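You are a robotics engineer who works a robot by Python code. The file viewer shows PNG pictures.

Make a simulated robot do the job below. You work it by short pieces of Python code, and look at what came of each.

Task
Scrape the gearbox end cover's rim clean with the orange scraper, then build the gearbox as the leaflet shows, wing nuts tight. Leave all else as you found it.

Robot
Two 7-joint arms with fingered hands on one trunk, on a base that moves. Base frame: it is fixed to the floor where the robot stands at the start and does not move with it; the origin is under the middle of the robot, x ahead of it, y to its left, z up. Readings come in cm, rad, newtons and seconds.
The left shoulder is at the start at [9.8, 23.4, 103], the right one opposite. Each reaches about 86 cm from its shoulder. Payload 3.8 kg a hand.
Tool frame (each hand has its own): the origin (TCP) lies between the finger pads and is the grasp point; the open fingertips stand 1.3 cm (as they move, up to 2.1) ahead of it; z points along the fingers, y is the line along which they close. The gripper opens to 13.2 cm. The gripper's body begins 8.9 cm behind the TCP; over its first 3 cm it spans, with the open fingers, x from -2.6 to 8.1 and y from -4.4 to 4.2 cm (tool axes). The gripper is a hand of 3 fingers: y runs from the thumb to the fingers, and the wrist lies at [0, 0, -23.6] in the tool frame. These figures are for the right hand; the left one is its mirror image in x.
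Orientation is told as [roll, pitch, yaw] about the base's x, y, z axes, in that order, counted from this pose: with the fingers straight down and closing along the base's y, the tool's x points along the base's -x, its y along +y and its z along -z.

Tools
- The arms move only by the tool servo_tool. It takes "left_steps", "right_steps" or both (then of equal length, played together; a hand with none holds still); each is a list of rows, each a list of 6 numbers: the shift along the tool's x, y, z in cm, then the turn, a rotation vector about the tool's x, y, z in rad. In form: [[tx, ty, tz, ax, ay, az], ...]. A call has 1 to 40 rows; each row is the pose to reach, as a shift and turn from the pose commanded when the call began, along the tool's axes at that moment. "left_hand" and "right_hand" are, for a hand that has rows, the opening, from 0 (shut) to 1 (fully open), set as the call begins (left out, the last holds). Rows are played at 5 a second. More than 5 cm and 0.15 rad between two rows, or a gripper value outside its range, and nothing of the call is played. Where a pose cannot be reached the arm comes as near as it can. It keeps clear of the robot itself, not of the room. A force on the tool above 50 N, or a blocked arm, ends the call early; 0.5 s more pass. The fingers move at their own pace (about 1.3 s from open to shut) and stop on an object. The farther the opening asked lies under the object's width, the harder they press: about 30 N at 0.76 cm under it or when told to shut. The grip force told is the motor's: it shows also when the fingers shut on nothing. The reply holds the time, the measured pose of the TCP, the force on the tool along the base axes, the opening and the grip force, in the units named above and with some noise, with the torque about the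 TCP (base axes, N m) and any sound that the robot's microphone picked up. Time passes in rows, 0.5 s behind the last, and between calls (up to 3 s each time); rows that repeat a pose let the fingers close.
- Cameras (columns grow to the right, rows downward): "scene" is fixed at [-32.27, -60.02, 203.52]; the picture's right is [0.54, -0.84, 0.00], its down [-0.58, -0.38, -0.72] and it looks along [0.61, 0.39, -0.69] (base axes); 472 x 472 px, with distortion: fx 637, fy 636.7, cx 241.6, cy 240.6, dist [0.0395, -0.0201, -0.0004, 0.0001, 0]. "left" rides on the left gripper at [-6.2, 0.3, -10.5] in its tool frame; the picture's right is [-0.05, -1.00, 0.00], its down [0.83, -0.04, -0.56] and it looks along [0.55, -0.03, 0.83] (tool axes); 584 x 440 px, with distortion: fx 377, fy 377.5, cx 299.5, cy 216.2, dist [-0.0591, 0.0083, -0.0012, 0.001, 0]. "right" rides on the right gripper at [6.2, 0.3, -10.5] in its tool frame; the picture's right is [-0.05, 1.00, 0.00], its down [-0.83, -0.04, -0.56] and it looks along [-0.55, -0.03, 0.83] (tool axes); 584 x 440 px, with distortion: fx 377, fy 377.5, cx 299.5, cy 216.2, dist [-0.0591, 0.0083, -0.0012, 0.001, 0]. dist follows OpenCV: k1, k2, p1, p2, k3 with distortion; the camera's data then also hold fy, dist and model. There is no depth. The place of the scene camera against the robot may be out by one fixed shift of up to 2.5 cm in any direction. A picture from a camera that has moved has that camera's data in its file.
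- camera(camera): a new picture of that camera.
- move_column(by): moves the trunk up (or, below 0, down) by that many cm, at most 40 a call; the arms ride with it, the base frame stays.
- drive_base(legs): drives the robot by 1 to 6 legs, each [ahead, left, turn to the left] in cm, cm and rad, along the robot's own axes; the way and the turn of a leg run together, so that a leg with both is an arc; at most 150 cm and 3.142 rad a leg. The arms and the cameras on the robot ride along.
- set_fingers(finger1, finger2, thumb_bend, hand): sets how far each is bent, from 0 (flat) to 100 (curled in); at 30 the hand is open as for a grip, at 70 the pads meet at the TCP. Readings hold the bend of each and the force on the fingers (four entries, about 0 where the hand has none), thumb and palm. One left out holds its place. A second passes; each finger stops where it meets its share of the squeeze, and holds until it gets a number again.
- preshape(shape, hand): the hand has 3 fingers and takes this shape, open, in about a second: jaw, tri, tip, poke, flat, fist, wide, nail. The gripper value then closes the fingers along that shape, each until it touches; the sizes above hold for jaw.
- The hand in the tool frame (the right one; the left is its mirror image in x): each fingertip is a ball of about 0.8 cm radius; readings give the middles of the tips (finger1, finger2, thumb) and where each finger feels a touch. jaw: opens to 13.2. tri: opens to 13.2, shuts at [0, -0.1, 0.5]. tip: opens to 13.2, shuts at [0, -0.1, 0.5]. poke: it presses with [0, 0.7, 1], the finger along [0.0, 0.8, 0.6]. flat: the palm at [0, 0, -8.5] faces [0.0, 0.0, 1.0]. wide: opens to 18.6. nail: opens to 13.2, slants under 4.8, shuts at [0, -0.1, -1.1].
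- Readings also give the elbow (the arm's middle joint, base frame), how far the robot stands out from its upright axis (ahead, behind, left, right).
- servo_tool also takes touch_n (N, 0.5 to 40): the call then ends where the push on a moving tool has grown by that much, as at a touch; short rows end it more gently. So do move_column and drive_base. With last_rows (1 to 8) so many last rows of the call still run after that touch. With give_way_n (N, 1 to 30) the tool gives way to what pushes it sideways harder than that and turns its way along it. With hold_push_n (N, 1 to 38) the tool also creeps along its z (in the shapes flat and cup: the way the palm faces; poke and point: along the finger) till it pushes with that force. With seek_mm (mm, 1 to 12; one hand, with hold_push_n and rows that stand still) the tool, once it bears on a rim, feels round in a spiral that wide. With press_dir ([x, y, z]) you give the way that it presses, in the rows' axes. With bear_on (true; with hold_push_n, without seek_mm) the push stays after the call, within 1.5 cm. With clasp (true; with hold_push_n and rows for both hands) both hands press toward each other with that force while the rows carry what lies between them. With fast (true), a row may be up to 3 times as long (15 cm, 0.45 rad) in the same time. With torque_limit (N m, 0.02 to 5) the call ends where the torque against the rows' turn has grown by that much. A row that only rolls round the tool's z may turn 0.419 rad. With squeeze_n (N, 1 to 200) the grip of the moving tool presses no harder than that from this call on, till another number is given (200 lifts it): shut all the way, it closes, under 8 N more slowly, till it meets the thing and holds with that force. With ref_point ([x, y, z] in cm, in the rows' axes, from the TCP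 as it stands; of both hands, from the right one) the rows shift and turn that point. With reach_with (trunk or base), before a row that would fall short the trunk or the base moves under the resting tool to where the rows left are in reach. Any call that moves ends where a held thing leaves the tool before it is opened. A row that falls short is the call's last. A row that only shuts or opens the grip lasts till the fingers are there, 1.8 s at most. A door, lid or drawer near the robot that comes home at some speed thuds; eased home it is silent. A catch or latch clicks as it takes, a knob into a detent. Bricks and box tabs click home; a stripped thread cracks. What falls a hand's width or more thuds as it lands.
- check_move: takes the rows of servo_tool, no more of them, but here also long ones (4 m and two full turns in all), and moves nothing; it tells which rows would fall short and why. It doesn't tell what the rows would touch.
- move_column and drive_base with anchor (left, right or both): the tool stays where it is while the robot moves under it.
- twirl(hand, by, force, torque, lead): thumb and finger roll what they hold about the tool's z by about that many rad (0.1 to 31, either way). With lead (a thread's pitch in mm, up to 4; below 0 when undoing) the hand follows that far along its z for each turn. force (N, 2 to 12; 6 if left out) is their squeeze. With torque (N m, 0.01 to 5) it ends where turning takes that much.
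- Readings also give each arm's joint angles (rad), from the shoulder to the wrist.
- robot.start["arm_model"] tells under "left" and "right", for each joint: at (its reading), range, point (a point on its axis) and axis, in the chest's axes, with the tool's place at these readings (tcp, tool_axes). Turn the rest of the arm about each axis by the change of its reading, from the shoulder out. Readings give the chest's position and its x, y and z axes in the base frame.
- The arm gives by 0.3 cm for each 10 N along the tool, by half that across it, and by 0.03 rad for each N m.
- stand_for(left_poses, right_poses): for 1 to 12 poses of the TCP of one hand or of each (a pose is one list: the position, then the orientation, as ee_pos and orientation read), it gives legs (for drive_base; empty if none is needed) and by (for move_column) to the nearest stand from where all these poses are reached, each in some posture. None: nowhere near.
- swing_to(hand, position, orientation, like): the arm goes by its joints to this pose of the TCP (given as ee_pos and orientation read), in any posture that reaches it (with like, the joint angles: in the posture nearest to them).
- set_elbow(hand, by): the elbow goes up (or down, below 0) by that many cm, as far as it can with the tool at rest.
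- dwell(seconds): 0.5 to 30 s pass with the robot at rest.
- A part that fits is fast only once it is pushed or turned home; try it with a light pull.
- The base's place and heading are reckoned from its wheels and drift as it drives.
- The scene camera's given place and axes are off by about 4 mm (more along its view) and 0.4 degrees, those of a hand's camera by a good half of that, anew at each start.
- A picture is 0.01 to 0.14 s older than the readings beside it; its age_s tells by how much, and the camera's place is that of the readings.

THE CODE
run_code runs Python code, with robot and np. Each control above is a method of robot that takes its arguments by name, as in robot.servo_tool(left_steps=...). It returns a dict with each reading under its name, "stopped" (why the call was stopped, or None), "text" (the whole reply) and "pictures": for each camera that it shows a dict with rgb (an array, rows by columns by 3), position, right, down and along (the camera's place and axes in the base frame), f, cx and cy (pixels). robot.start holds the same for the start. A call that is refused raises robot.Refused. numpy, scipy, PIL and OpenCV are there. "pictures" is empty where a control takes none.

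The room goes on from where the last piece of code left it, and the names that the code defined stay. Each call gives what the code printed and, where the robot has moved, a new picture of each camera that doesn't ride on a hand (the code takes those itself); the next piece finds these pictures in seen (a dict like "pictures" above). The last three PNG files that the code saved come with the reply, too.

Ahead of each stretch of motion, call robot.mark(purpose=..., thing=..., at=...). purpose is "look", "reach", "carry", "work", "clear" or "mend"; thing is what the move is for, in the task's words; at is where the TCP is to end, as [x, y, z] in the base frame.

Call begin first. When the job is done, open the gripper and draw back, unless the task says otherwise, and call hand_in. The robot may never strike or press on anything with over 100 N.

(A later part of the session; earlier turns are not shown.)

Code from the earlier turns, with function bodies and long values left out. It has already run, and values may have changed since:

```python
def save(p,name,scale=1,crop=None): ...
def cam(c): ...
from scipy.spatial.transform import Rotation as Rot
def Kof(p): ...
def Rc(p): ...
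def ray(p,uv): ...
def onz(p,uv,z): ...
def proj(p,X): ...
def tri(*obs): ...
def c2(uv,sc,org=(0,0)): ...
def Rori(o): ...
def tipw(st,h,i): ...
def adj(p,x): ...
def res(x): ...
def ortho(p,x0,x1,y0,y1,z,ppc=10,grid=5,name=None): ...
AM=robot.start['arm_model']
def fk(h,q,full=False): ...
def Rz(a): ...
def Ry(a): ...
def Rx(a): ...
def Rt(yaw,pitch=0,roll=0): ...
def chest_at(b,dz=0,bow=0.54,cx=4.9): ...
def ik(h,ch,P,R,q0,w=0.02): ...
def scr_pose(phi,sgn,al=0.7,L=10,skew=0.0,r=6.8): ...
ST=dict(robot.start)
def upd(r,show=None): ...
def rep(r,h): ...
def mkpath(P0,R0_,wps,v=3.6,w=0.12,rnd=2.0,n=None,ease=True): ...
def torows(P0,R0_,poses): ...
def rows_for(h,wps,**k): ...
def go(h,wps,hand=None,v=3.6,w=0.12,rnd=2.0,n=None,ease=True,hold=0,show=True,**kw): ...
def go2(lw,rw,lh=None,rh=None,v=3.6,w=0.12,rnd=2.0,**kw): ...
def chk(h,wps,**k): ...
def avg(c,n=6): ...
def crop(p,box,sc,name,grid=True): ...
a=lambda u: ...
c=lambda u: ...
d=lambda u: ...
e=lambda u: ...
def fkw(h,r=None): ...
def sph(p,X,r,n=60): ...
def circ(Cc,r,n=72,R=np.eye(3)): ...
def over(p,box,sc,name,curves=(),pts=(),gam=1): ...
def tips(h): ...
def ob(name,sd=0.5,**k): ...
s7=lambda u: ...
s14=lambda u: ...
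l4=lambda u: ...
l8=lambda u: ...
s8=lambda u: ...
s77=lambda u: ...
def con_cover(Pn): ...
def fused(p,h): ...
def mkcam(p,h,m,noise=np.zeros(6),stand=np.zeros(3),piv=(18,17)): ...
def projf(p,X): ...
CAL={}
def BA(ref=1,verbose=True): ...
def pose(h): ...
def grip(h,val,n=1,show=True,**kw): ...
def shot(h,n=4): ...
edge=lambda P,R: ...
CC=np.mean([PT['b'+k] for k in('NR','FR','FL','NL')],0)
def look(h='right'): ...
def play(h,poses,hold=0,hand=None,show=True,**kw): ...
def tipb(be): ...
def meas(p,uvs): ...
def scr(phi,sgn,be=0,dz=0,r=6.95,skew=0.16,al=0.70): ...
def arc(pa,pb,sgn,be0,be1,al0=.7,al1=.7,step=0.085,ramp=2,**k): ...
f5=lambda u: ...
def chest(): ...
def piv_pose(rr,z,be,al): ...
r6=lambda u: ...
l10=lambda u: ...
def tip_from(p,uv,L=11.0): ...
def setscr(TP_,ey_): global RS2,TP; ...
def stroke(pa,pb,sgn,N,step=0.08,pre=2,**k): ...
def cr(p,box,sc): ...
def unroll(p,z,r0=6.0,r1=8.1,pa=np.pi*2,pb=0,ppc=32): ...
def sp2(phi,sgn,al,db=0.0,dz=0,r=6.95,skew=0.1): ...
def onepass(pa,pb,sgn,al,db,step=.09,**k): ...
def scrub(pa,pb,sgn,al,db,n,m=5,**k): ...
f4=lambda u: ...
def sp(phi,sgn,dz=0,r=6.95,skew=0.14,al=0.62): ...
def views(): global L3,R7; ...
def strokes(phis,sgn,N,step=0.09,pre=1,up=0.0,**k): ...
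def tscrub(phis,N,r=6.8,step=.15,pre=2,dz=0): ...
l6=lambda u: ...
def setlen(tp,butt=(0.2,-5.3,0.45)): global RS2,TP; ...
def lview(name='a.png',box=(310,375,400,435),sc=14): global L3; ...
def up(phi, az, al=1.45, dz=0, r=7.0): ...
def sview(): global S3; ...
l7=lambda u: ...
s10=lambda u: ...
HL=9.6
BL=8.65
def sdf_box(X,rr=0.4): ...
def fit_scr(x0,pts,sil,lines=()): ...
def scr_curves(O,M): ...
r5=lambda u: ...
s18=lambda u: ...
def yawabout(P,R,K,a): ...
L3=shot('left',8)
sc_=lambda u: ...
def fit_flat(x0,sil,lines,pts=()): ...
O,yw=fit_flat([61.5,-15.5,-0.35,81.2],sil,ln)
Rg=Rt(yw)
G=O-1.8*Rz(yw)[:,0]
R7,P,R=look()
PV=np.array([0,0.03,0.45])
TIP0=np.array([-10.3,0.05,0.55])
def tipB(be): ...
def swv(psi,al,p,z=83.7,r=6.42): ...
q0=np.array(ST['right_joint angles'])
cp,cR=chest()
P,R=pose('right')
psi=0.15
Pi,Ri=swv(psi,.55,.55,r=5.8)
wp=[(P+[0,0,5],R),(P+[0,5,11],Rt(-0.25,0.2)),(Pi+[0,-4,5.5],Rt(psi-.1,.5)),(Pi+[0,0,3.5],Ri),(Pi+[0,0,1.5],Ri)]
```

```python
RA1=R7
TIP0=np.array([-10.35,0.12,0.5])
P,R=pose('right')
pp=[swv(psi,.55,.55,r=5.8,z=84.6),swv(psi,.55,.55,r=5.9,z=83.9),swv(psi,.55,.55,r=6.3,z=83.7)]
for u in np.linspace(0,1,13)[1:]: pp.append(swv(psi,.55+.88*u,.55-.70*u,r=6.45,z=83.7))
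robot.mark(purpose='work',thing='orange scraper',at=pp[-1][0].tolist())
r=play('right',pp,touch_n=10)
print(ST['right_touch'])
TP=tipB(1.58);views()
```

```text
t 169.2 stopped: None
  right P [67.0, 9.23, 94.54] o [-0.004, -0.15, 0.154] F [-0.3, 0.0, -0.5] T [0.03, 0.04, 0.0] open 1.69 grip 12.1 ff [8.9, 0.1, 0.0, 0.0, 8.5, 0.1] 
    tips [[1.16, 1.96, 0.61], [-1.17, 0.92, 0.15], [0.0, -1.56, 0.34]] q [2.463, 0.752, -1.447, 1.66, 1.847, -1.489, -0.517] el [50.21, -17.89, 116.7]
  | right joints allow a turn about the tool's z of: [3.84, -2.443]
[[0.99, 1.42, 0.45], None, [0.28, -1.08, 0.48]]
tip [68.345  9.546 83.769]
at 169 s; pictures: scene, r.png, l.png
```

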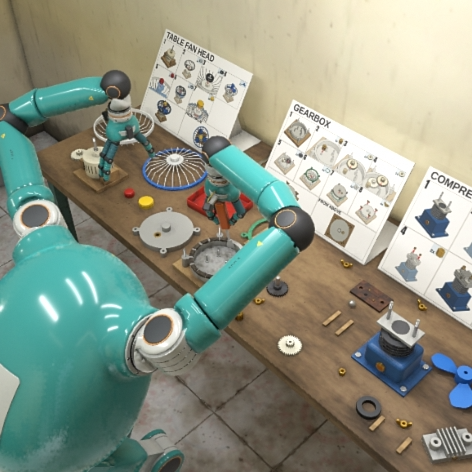

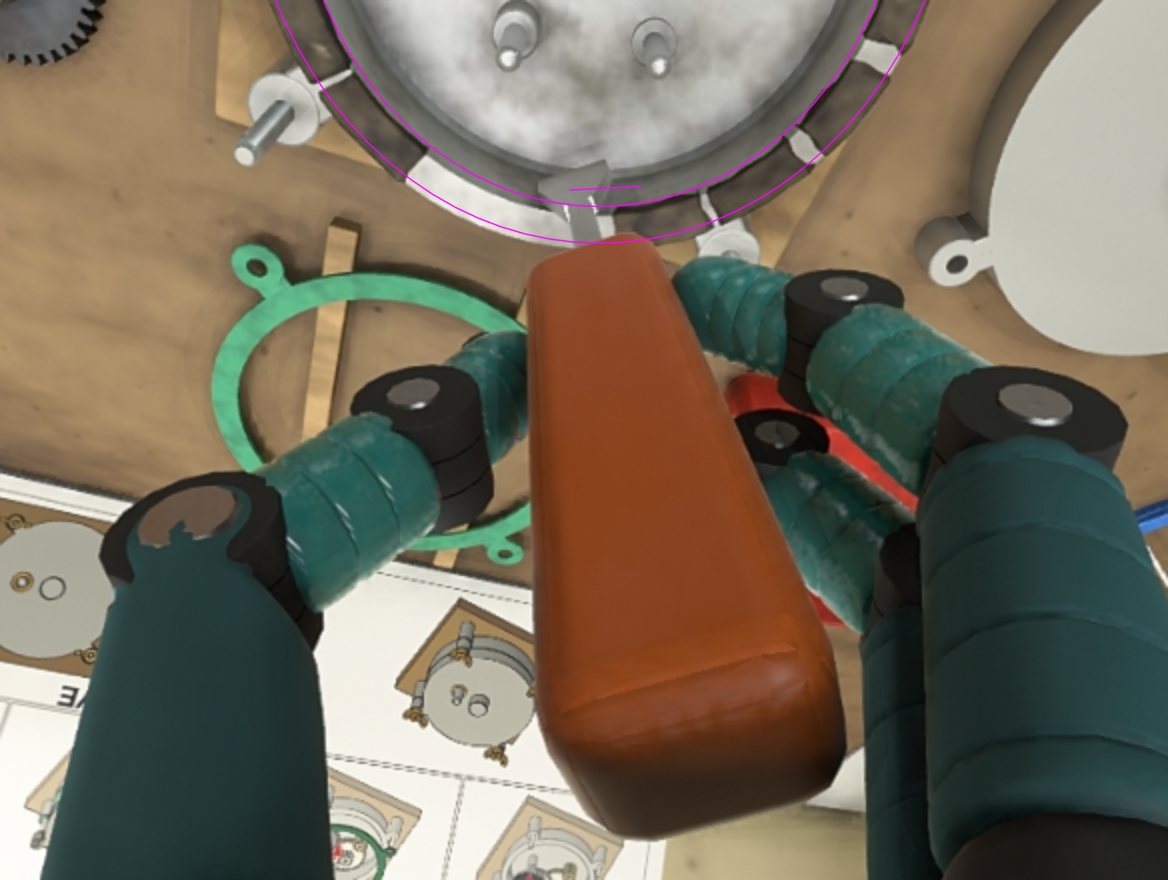

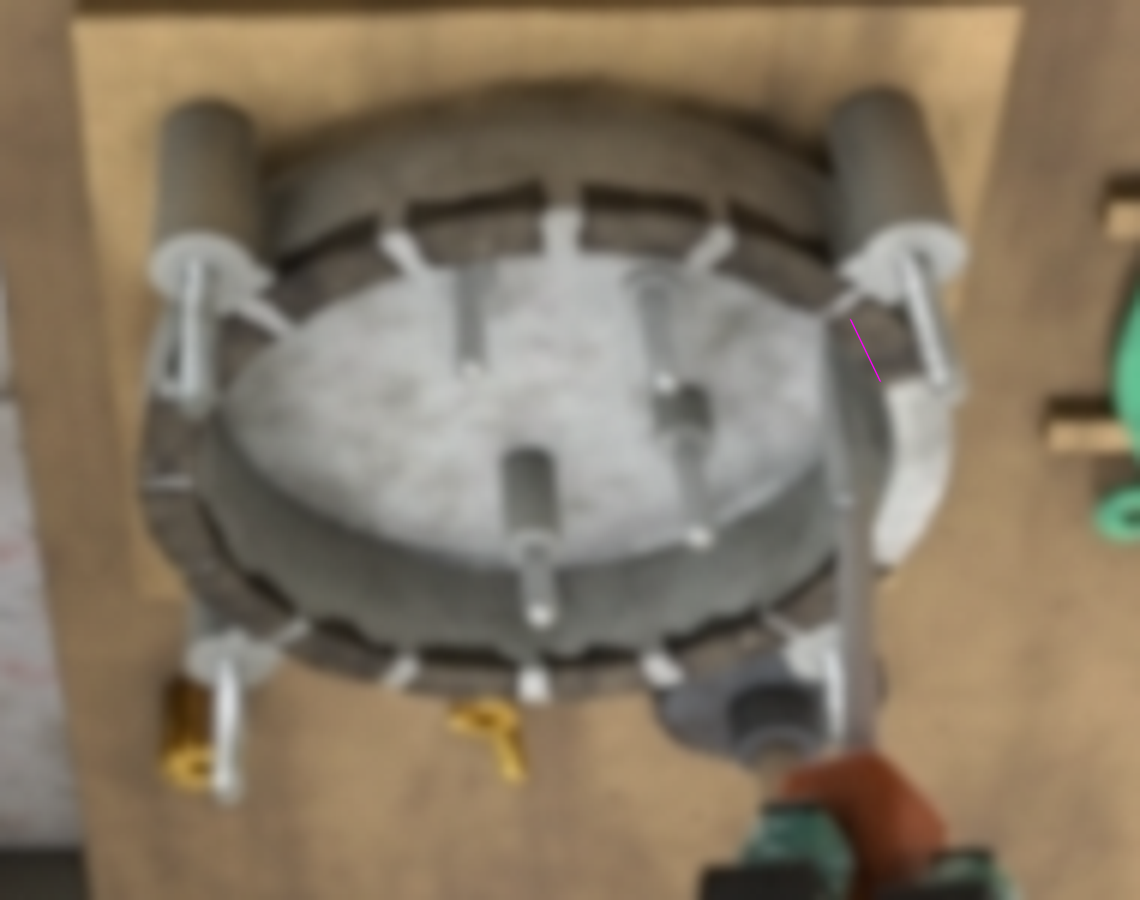

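```python
def sdf_box(X,rr=0.45):
    q=np.abs(X-[-HL/2,0,0])-[HL/2-rr,1.2-rr,1.1-rr];return np.linalg.norm(np.maximum(q,0),axis=-1)+np.minimum(q.max(-1),0)-rr
P,R=R7['toolc']
sil=[(R7,e(u),.03) for u in [(528,290),(530,500),(537,700),(560,780),(640,838),(740,815),(835,780),(846,720),(820,610),(750,460),(680,295),(620,235),(560,252)]]
lc=lambda u:c2(u,6,(250,290))
pts=[(R7,e((540,178)),[BL,-1,0],1.),(R7,e((606,160)),[BL,1,0],1.)]
ln=[(L3,lc((850,600)),.08),(L3,lc((850,740)),.08)]
M0=R@np.c_[[0,0,1.],[0.3,.95,0],np.cross([0,0,1.],[0.3,.95,0])]
O,M=fit_scr(np.r_[P+R@[0.6,0.1,2.1],Rot.from_matrix(M0).as_rotvec()],pts,sil,ln)
def tl(O,M,P,R):
    o=R.T@(O-P);m=R.T@M;print('front',o,'axis',m[:,0],'edge',m[:,1],'butt',o-HL*m[:,0],'tip',o+BL*m[:,0],'| base tip',O+BL*M[:,0],'axis',M[:,0]);return o,m
so,sm=tl(O,M,P,R)
over(R7,(0,0,584,440),2,'r.png',scr_curves(O,M));over(L3,(250,290,440,440),6,'l.png',scr_curves(O,M))
S3=adj(avg('scene',10),CAL['scene']);over(S3,(180,170,270,290),8,'s.png',scr_curves(O,M))
```

```text
res [-0.4  0.3  1.  -0.3 -0.6  0.2 -0.5  1.6 -0.4 -0.7 -0.4  1.5  0.5 -0.9 -0.4 -0.5 -0.9 -1.6 -2.3]
front [0.61  0.014 2.401] axis [ 0.005 -0.087  0.996] edge [0.191 0.978 0.085] butt [ 0.562  0.85  -7.163] tip [ 0.653 -0.739 11.018] | base tip [68.014  8.623 83.481] axis [ 0.158 -0.069 -0.985]
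at 169 s; pictures: r.png, l.png, s.png
```

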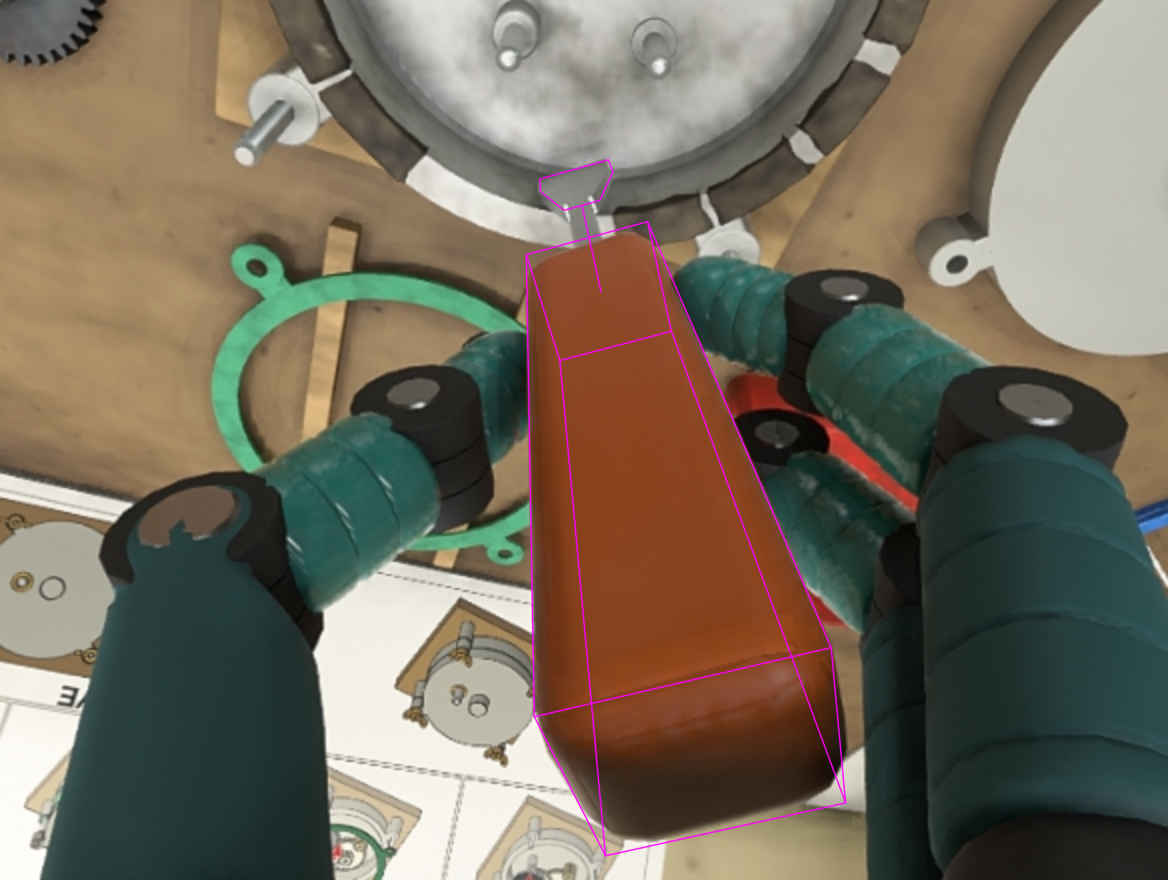

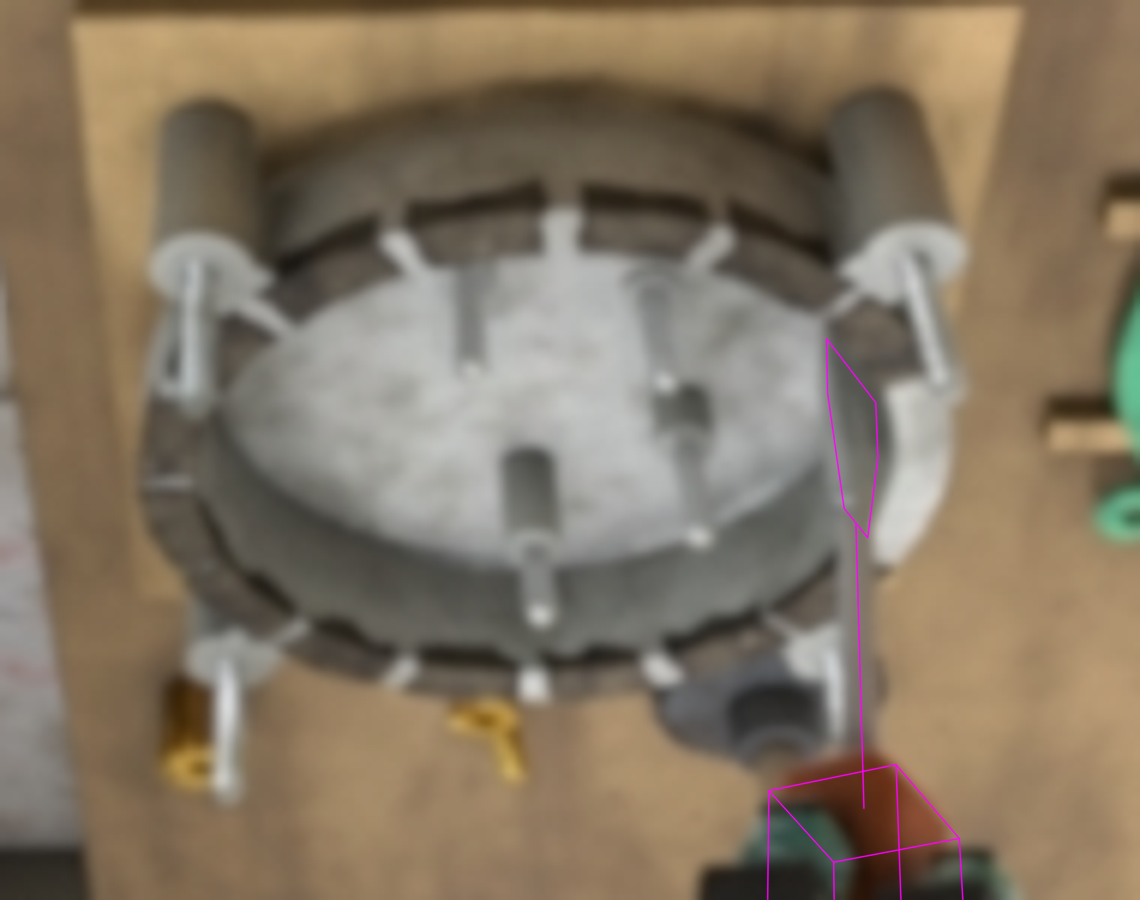

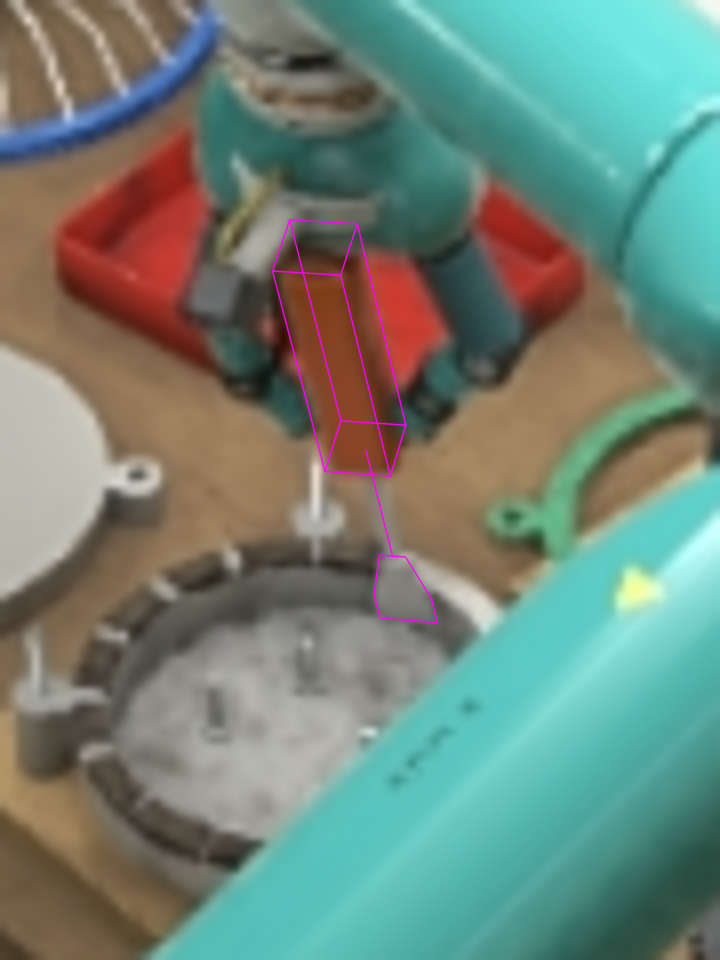

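```python
TP=so+BL*sm[:,0];RS2=sm.copy()
def upr(phi,sgn=-1,lean=0.,r=7.0,dz=0.,skew=0.,tilt=0.):
    # sgn: edge points along sgn*radial; lean>0: tip ahead toward growing phi
    er=np.array([np.cos(phi+skew),np.sin(phi+skew),0]);et=np.array([-er[1],er[0],0]);ez=np.array([0,0,1.])
    ex=-ez*np.cos(lean)+et*np.sin(lean);ey=sgn*er
    Ms=Rot.from_rotvec(et*tilt).as_matrix()@np.c_[ex,ey,np.cross(ex,ey)];R_=Ms@RS2.T
    T=CC+[r*np.cos(phi),r*np.sin(phi),dz];return T-R_@TP,R_
P,R=pose('right')
P1,R1=upr(-1.43,dz=1.5);P2,R2=upr(-1.43,dz=0.6)
robot.mark(purpose='carry',thing='orange scraper',at=P2.tolist())
r=go('right',[(P+[-0.5,0,2.6],R),(P1,R1),(P2,R2)],v=1.8,w=0.08,rnd=0.8)
views()
```

```text
t 171.3 stopped: None
  right P [63.6, 1.71, 96.31] o [0.088, 0.0, -0.057] F [-0.5, 0.3, -0.9] T [0.01, 0.02, 0.03] open 1.53 grip 12.0 ff [8.9, 0.0, 0.0, 0.1, 8.9, 0.0] 
    tips [[1.16, 1.96, 0.61], [-1.17, 0.92, 0.15], [0.0, -1.56, 0.34]] q [2.41, 0.99, -1.398, 1.737, 2.011, -1.564, -0.454] el [46.72, -24.85, 116.59]
  | right joints allow a turn about the tool's z of: [3.665, -2.618]
tip [62.949  1.976 85.313]
at 171 s; pictures: scene, r.png, l.png
```

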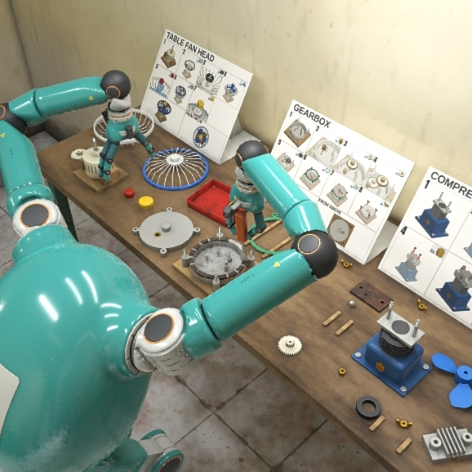

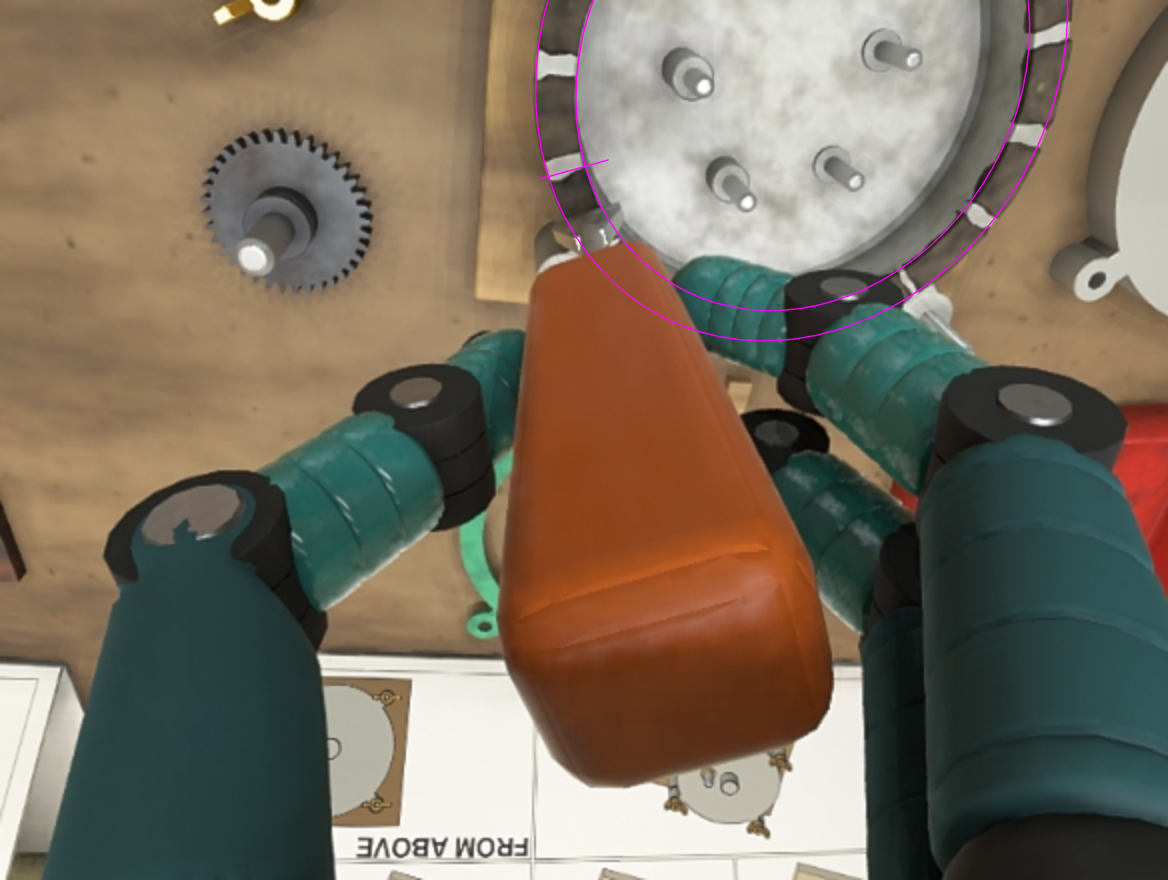

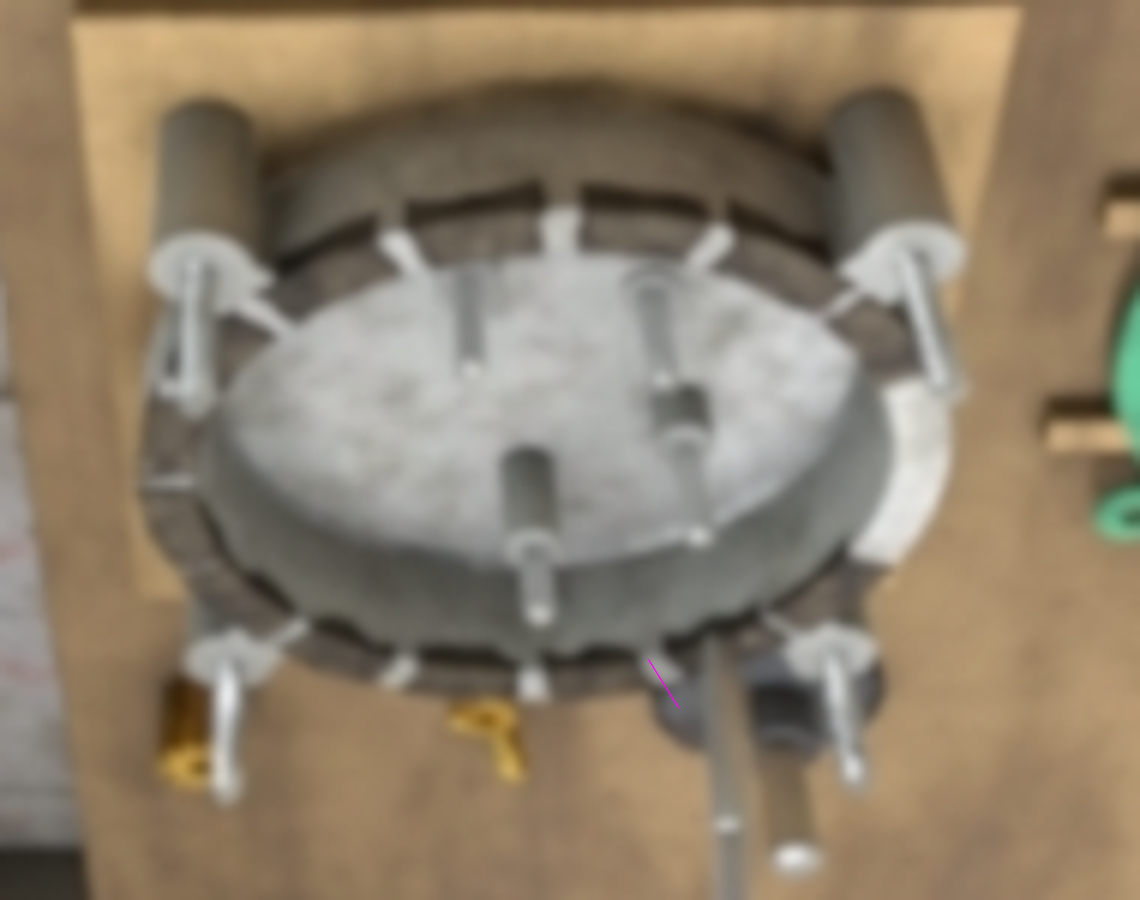

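```python
RA2=R7
P,R=R7['toolc']
sil=[(R7,e(u),.03) for u in [(532,295),(516,450),(499,620),(520,695),(600,786),(700,772),(800,740),(832,690),(812,570),(750,440),(680,295),(620,246),(560,262)]]
pts=[(R7,e((620,204)),[BL,1,0],2.)]
ln=[(L3,lc((728,822)),.06),(L3,lc((732,890)),.06),(L3,lc((724,690)),.06)]
O,M=fit_scr(np.r_[P+R@so,Rot.from_matrix(R@Ry(-0.12)@sm).as_rotvec()],pts,sil,ln)
so,sm=tl(O,M,P,R)
over(R7,(0,0,584,440),2,'r.png',scr_curves(O,M));over(L3,(250,290,440,440),6,'l.png',scr_curves(O,M))
S3=adj(avg('scene',10),CAL['scene']);over(S3,(195,180,285,300),8,'s.png',scr_curves(O,M))
```

```text
res [ 0.5 -0.4 -0.4 -0.2 -0.1  1.3 -0.8  0.8 -1.   0.6  0.5 -0.3 -0.3 -0.6  0.  -0.6 -0.3 -0.1]
front [0.31  0.093 2.509] axis [-0.107 -0.055  0.993] edge [0.206 0.975 0.077] butt [ 1.336  0.625 -7.021] tip [-0.615 -0.386 11.096] | base tip [64.234  2.263 85.269] axis [ 0.11   0.027 -0.994]
at 171 s; pictures: r.png, l.png, s.png
```

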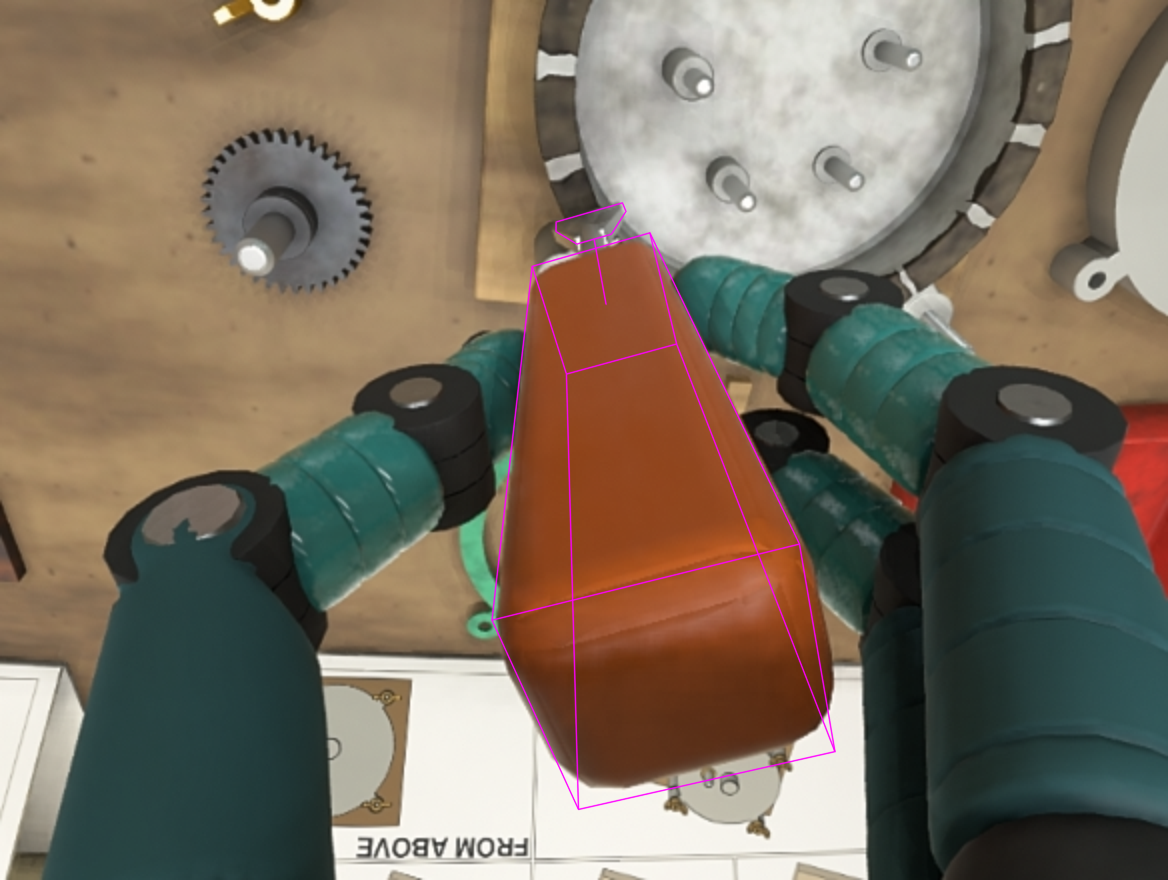

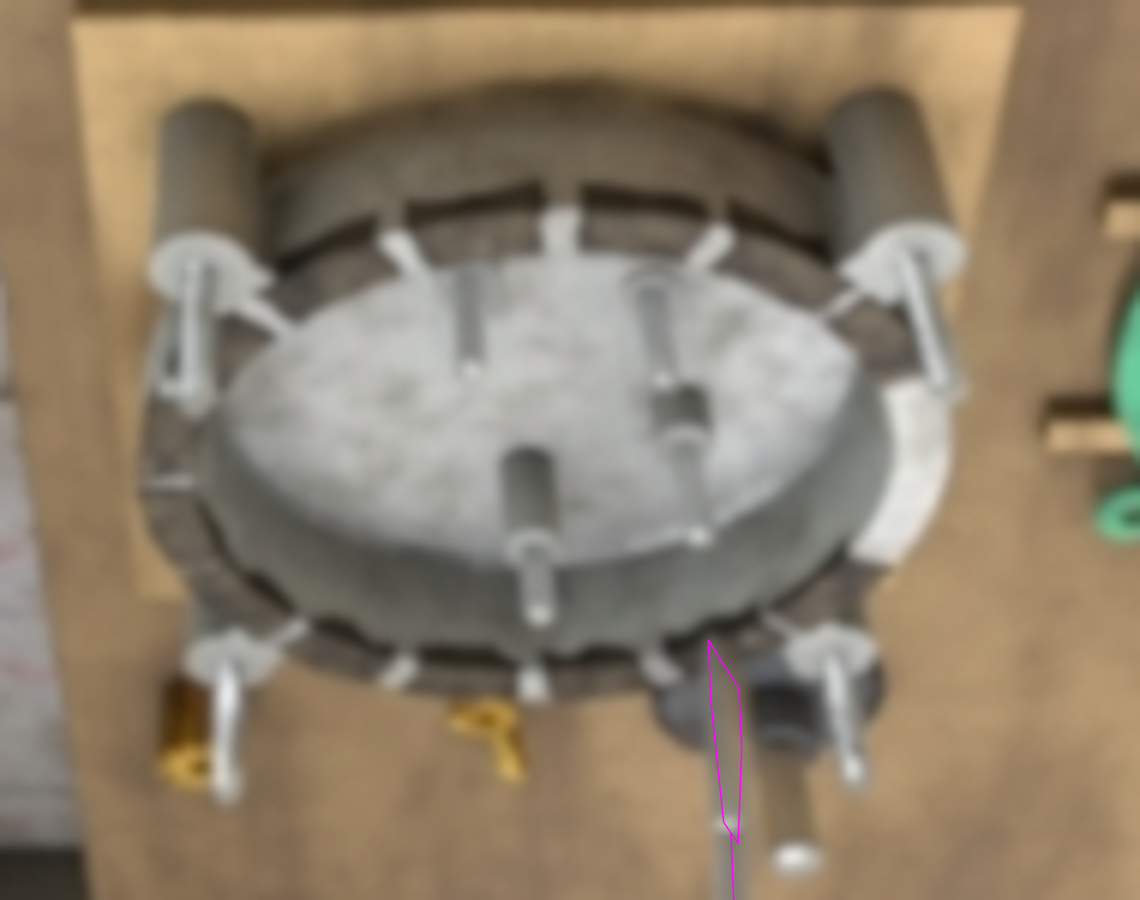

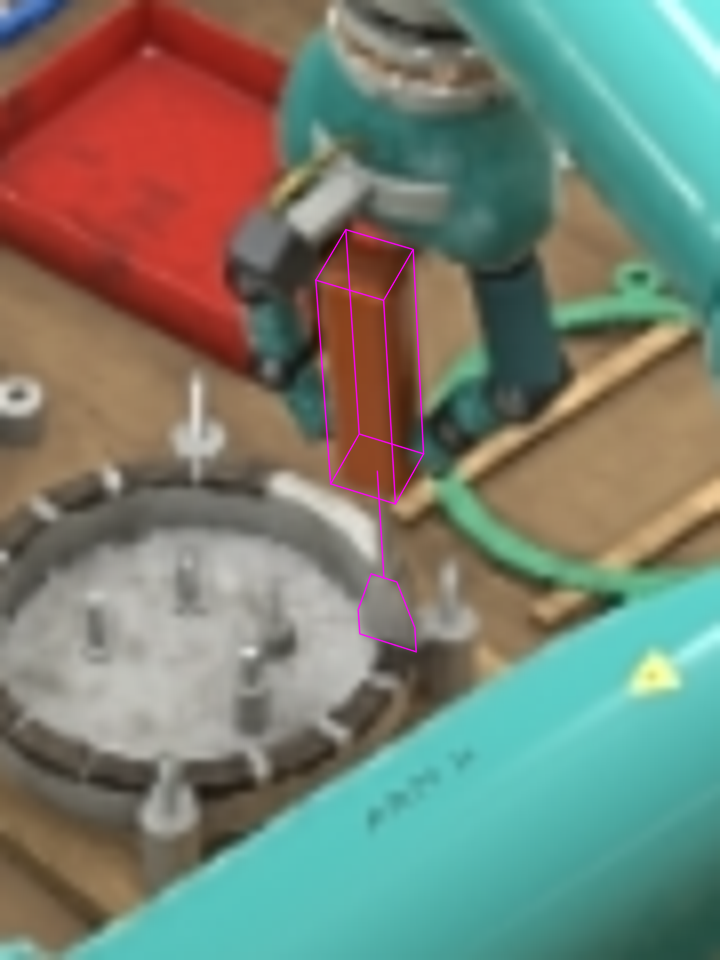

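```python
def frame(ax,ed):
    ax=np.array(ax,float)/np.linalg.norm(ax);ed=np.array(ed,float);ed-=ax*(ax@ed);ed/=np.linalg.norm(ed);return np.c_[ax,ed,np.cross(ax,ed)]
PIN=np.array([0.53,0.2,0.47]);T0=O+BL*M[:,0];ph0=np.arctan2(*(T0-CC)[1::-1]);r0=np.linalg.norm((T0-CC)[:2])
RS2=frame([0.03,-0.04,1],[0.206,0.975,0.05]);TP=PIN+10.68*RS2[:,0]
P,R=pose('right');P1,R1=upr(ph0,r=r0,dz=T0[2]-CC[2],skew=-0.1)
print(ph0,r0,P1-P)
robot.mark(purpose='work',thing='orange scraper',at=(P1-[0,0,1.9]).tolist())
pp=[(P,R)]*3+mkpath(P,R,[(P1,R1)],v=0.4,ease=False)
r=play('right',pp,hold=1,hold_push_n=5,press_dir=(R.T@[0,0,-1.]).tolist())
print(ST['right_touch'])
TP=PIN+10.6*RS2[:,0];views()
```

```text
-1.2311994918133768 6.860592519540813 [1.22  0.391 0.055]
t 173.4 stopped: None
  right P [64.85, 2.05, 96.08] o [0.039, -0.03, 0.033] F [-0.7, 1.3, 3.3] T [0.04, 0.1, -0.02] open 1.7 grip 11.8 ff [10.5, 0.1, 0.1, 0.0, 9.9, 0.0] 
    tips [[1.27, 1.75, 0.48], [-1.17, 0.92, 0.15], [0.06, -1.74, 0.39]] q [2.414, 0.941, -1.403, 1.7, 1.962, -1.588, -0.538] el [47.58, -23.58, 116.45]
  | right joints allow a turn about the tool's z of: [3.84, -2.443]
[[1.02, 1.3, 0.57], None, [0.27, -0.96, 0.45]]
tip [64.248  2.253 85.052]
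at 173 s; pictures: scene, r.png, l.png
```

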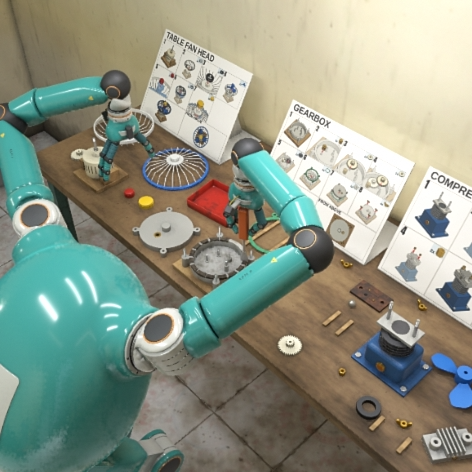

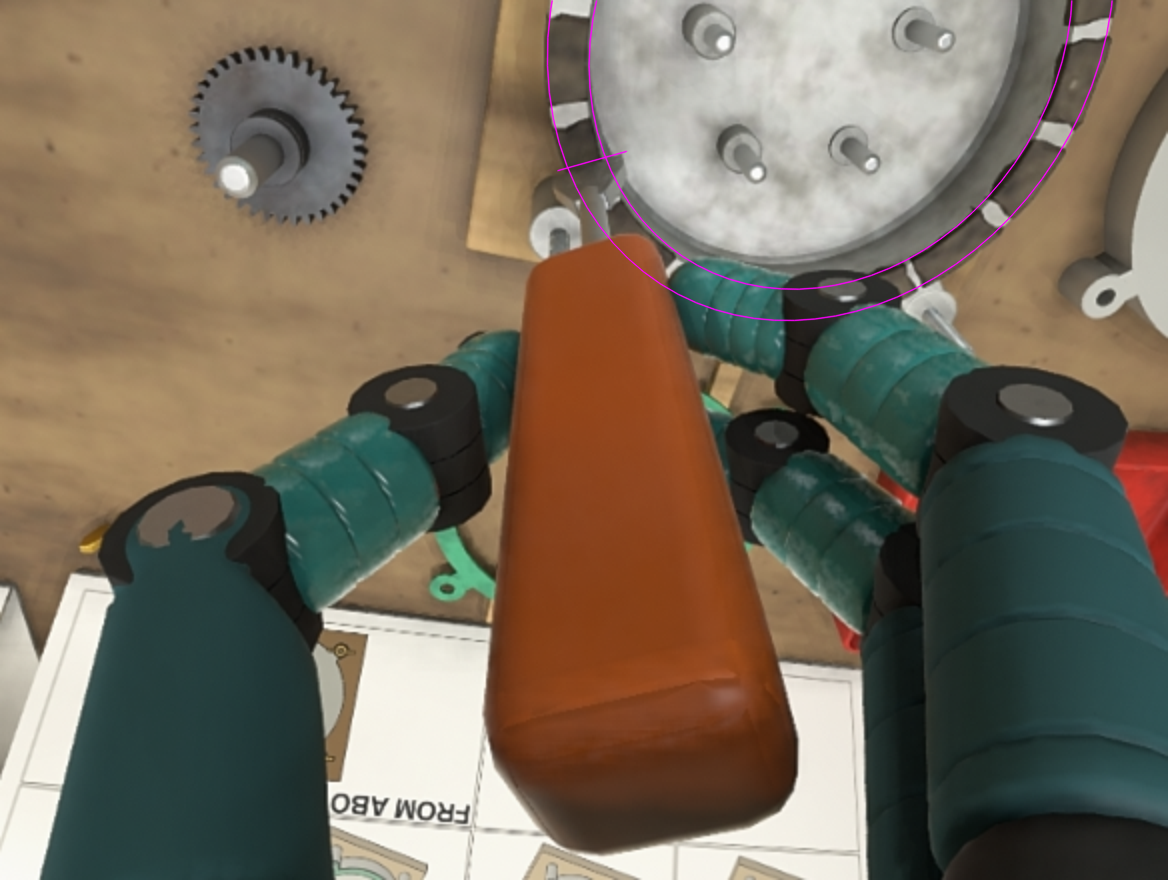

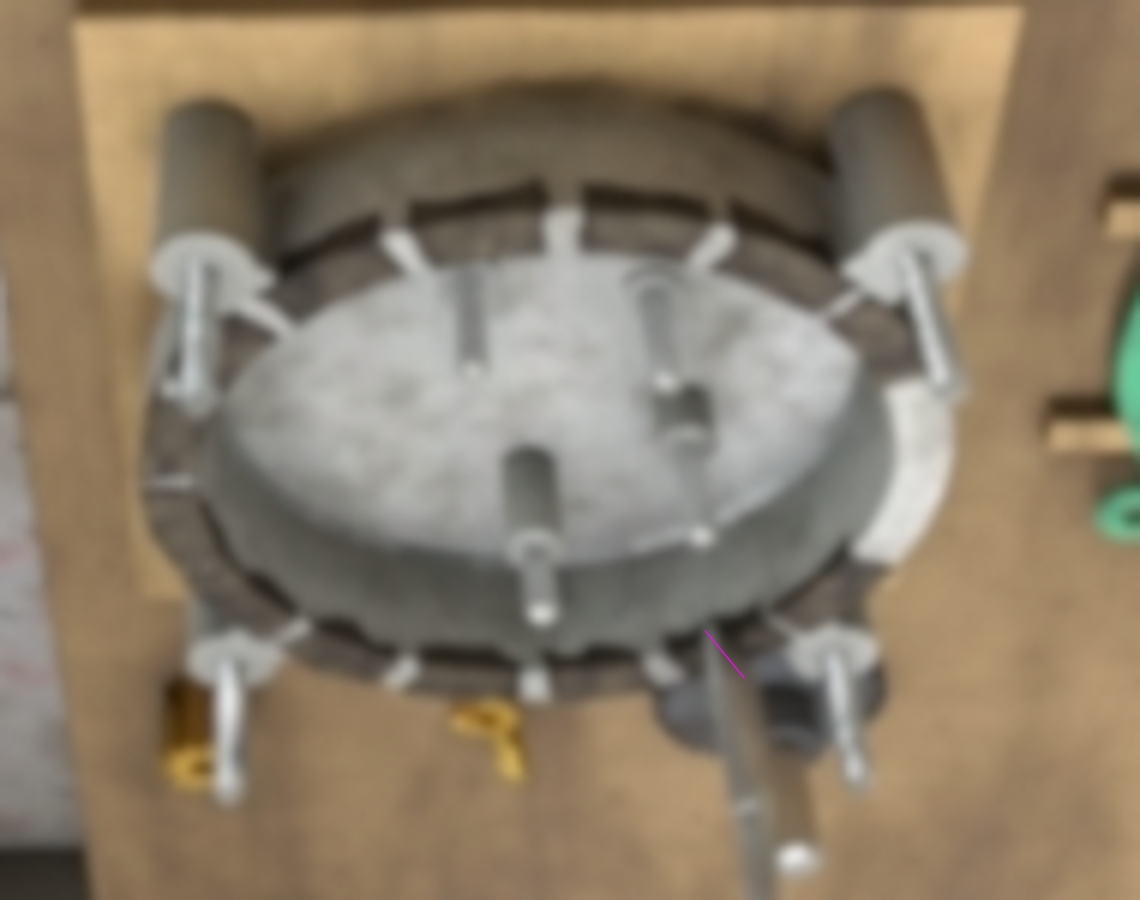

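```python
P,R=pose('right')
r=play('right',[(P,R)]*10,hold_push_n=20,press_dir=(R.T@[0,0,-1.]).tolist())
print(ST['right_touch'],ST['right_mean force']);print(r['text'][:500])
P_,R_=pose('right');TP=PIN+(10.6-(P[2]-P_[2]))*RS2[:,0];views()
```

```text
t 175.9 stopped: None
  right P [64.83, 2.04, 94.39] o [0.041, -0.038, 0.034] F [-0.3, -0.7, 14.1] T [0.02, 0.12, -0.01] open 1.8 grip 12.0 ff [11.5, 0.1, 0.1, 0.0, 11.1, 3.7] 
    tips [[1.17, 1.9, 0.53], [-1.17, 0.92, 0.15], [0.04, -1.65, 0.26]] q [2.382, 0.942, -1.407, 1.728, 1.93, -1.559, -0.524] el [47.68, -23.79, 115.51]
  | right joints allow a turn about the tool's z of: [3.84, -2.443]
[[1.1, 1.4, 0.44], None, [0.18, -1.04, 0.42]] [0.16, -0.27, 11.16]
time: 175.9
left_ee_pos: [66.02, 40.06, 100.19]
left_orientation: [0.001, -0.004, 1.246]
left_contact_force: [-0.2, 0.3, -0.6]
left_mean force: [0.11, -0.06, -0.04]
left_torque: [-0.01, -0.01, -0.02]
left_opening: 13.21
left_finger_force: 0.0
left_shape: jaw
left_bend: [30.0, 30.0, 30.0]
left_finger forces: [0.0, 0.1, 0.0, 0.0, 0.0, 0.0]
left_fingertips: [[-1.14, 7.42, 0.51], [1.25, 7.38, 0.51], [-0.02, -7.59, 0.43]]
left_joint angles: [2.297, 1.751, -1.239, 1.997, -1.108, 1.864, 0.745]
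left_elb
tip [64.299  2.293 85.133]
at 176 s; pictures: scene, r.png, l.png
```

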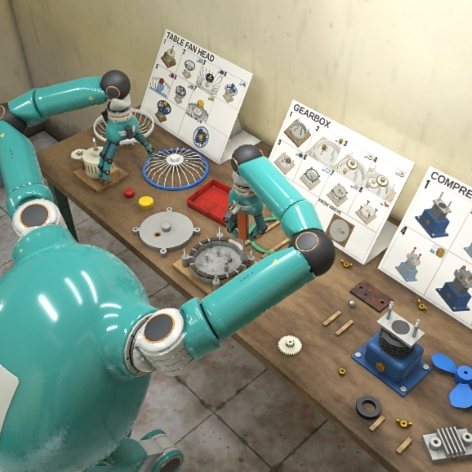

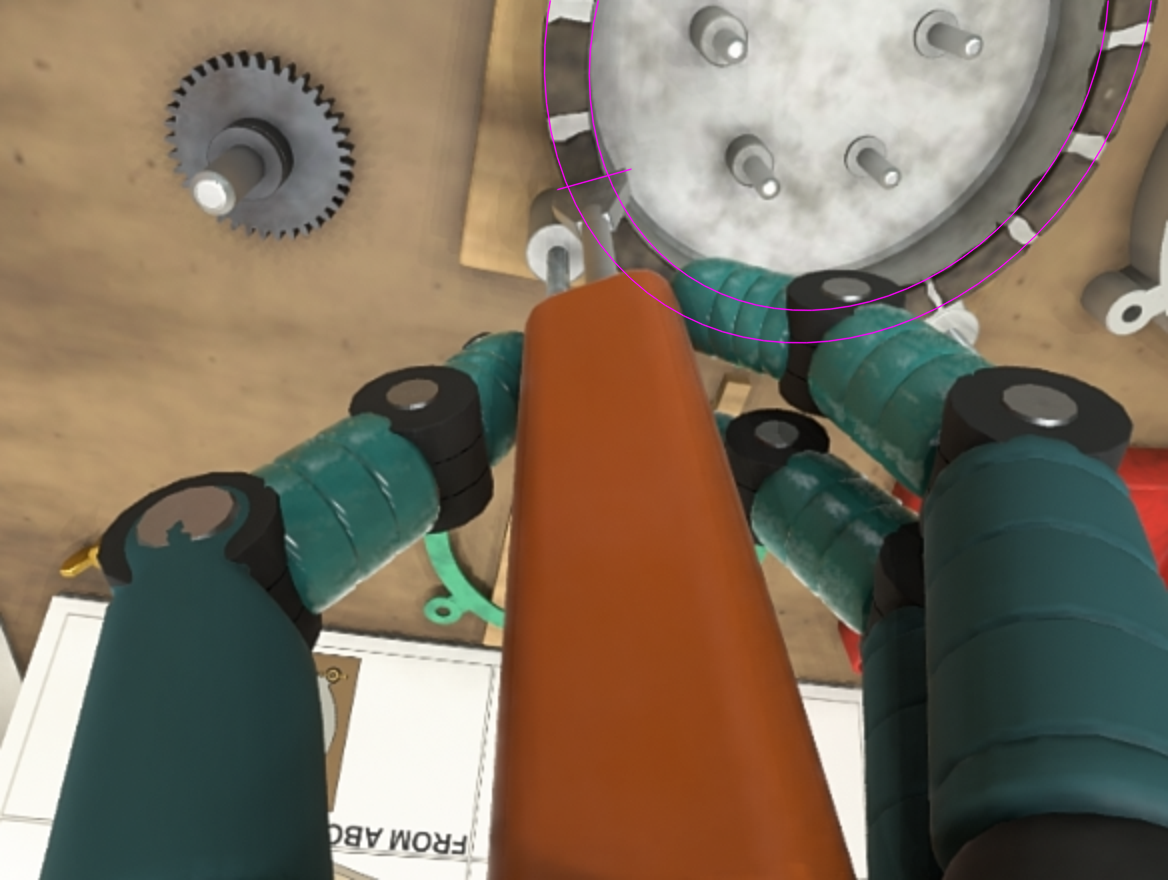

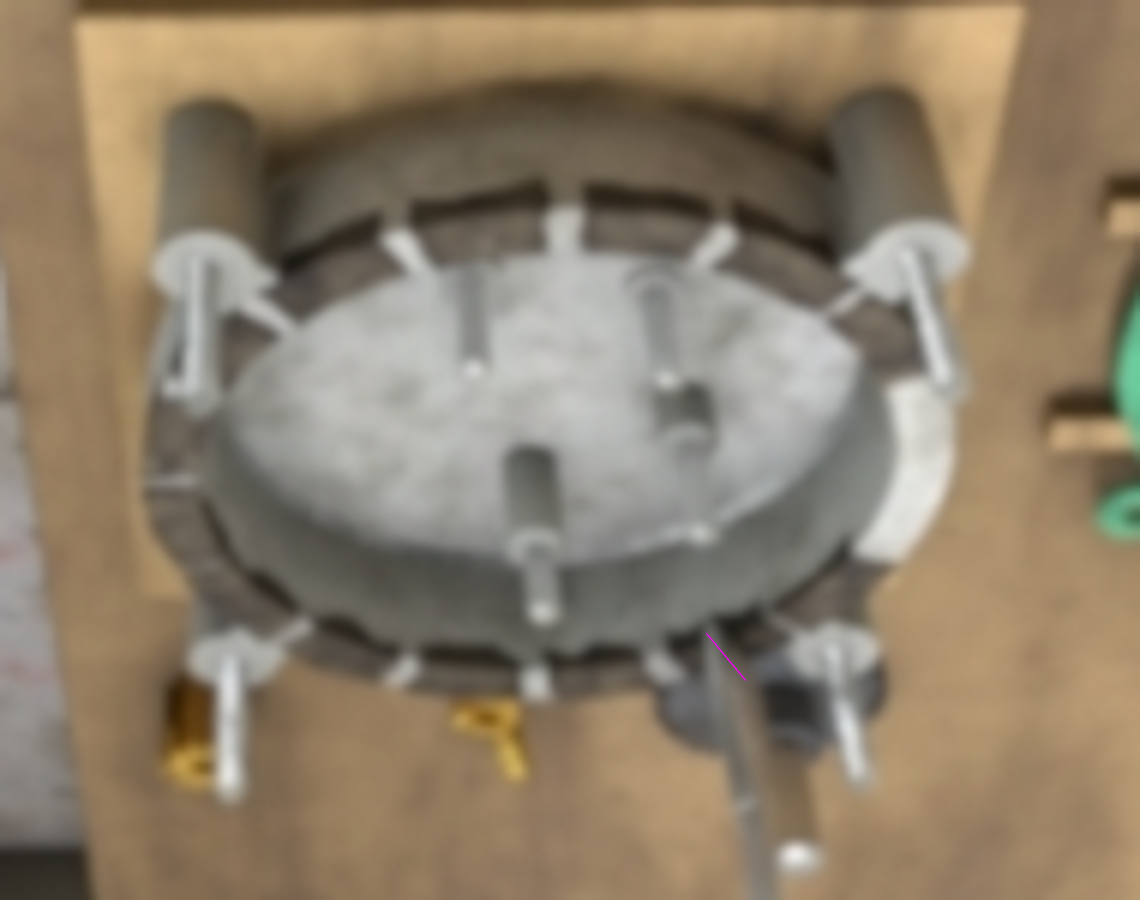

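```python
P,R=pose('right')
TP=np.array([0.62,-0.15,9.62]);RS2=frame([0.015,-0.04,1],[0.206,0.975,0.05])
T0=P+R@TP;print(T0,np.linalg.norm((T0-CC)[:2]))
def uscrub(phis,N,sgn=-1,r=6.95,step=.1,pre=2,lean=0.,skew=0.,follow=1.0,ph_ref=None,dz=0,**kw):
    P,R=pose('right');T0=P+R@TP;pa=np.arctan2(*(T0-CC)[1::-1]);pa+=2*np.pi*round((phis[0]-pa)/2/np.pi)
    pp=[(P,R)]*pre
    for pb in phis:
        n=max(1,int(np.ceil(abs(pb-pa)/step-1e-6)))
        for i in range(n):
            ph=pa+(pb-pa)*(i+1)/n;sk=skew+(0 if ph_ref is None else (1-follow)*(ph_ref-ph))
            pp.append(upr(ph,sgn,lean,r,T0[2]-CC[2]+dz,sk))
        pa=pb
    robot.mark(purpose='work',thing="gearbox end cover's rim",at=pp[-1][0].tolist());print('rows',len(pp))
    return play('right',pp,hold_push_n=N,press_dir=(R.T@[0,0,-1.]).tolist(),**kw)
r=uscrub([-1.75],22,pre=5,step=.07,skew=-0.05,squeeze_n=22,hand=0.0)
print(ST['right_touch']);views()
```

```text
[64.534  2.32  84.786] 6.9126263607656195
rows 14
t 179.2 stopped: None
  right P [61.01, 1.47, 92.93] o [0.035, -0.011, -0.436] F [-1.2, 0.6, 2.9] T [0.07, -0.08, 0.03] open 1.71 grip 21.9 ff [15.5, 5.7, 0.1, 0.0, 16.0, 0.1] 
    tips [[1.22, 2.24, 0.61], [-1.16, 0.25, -0.12], [-0.08, -1.17, 0.26]] q [2.395, 1.012, -1.435, 1.902, 1.941, -1.513, 0.04] el [46.4, -25.71, 115.92]
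  | right joints allow a turn about the tool's z of: [3.142, -3.142]
[[1.05, 1.72, 0.62], [-0.67, 0.1, 0.33], [0.22, -0.74, 0.21]]
tip [60.675  1.822 83.405]
at 179 s; pictures: scene, r.png, l.png
```

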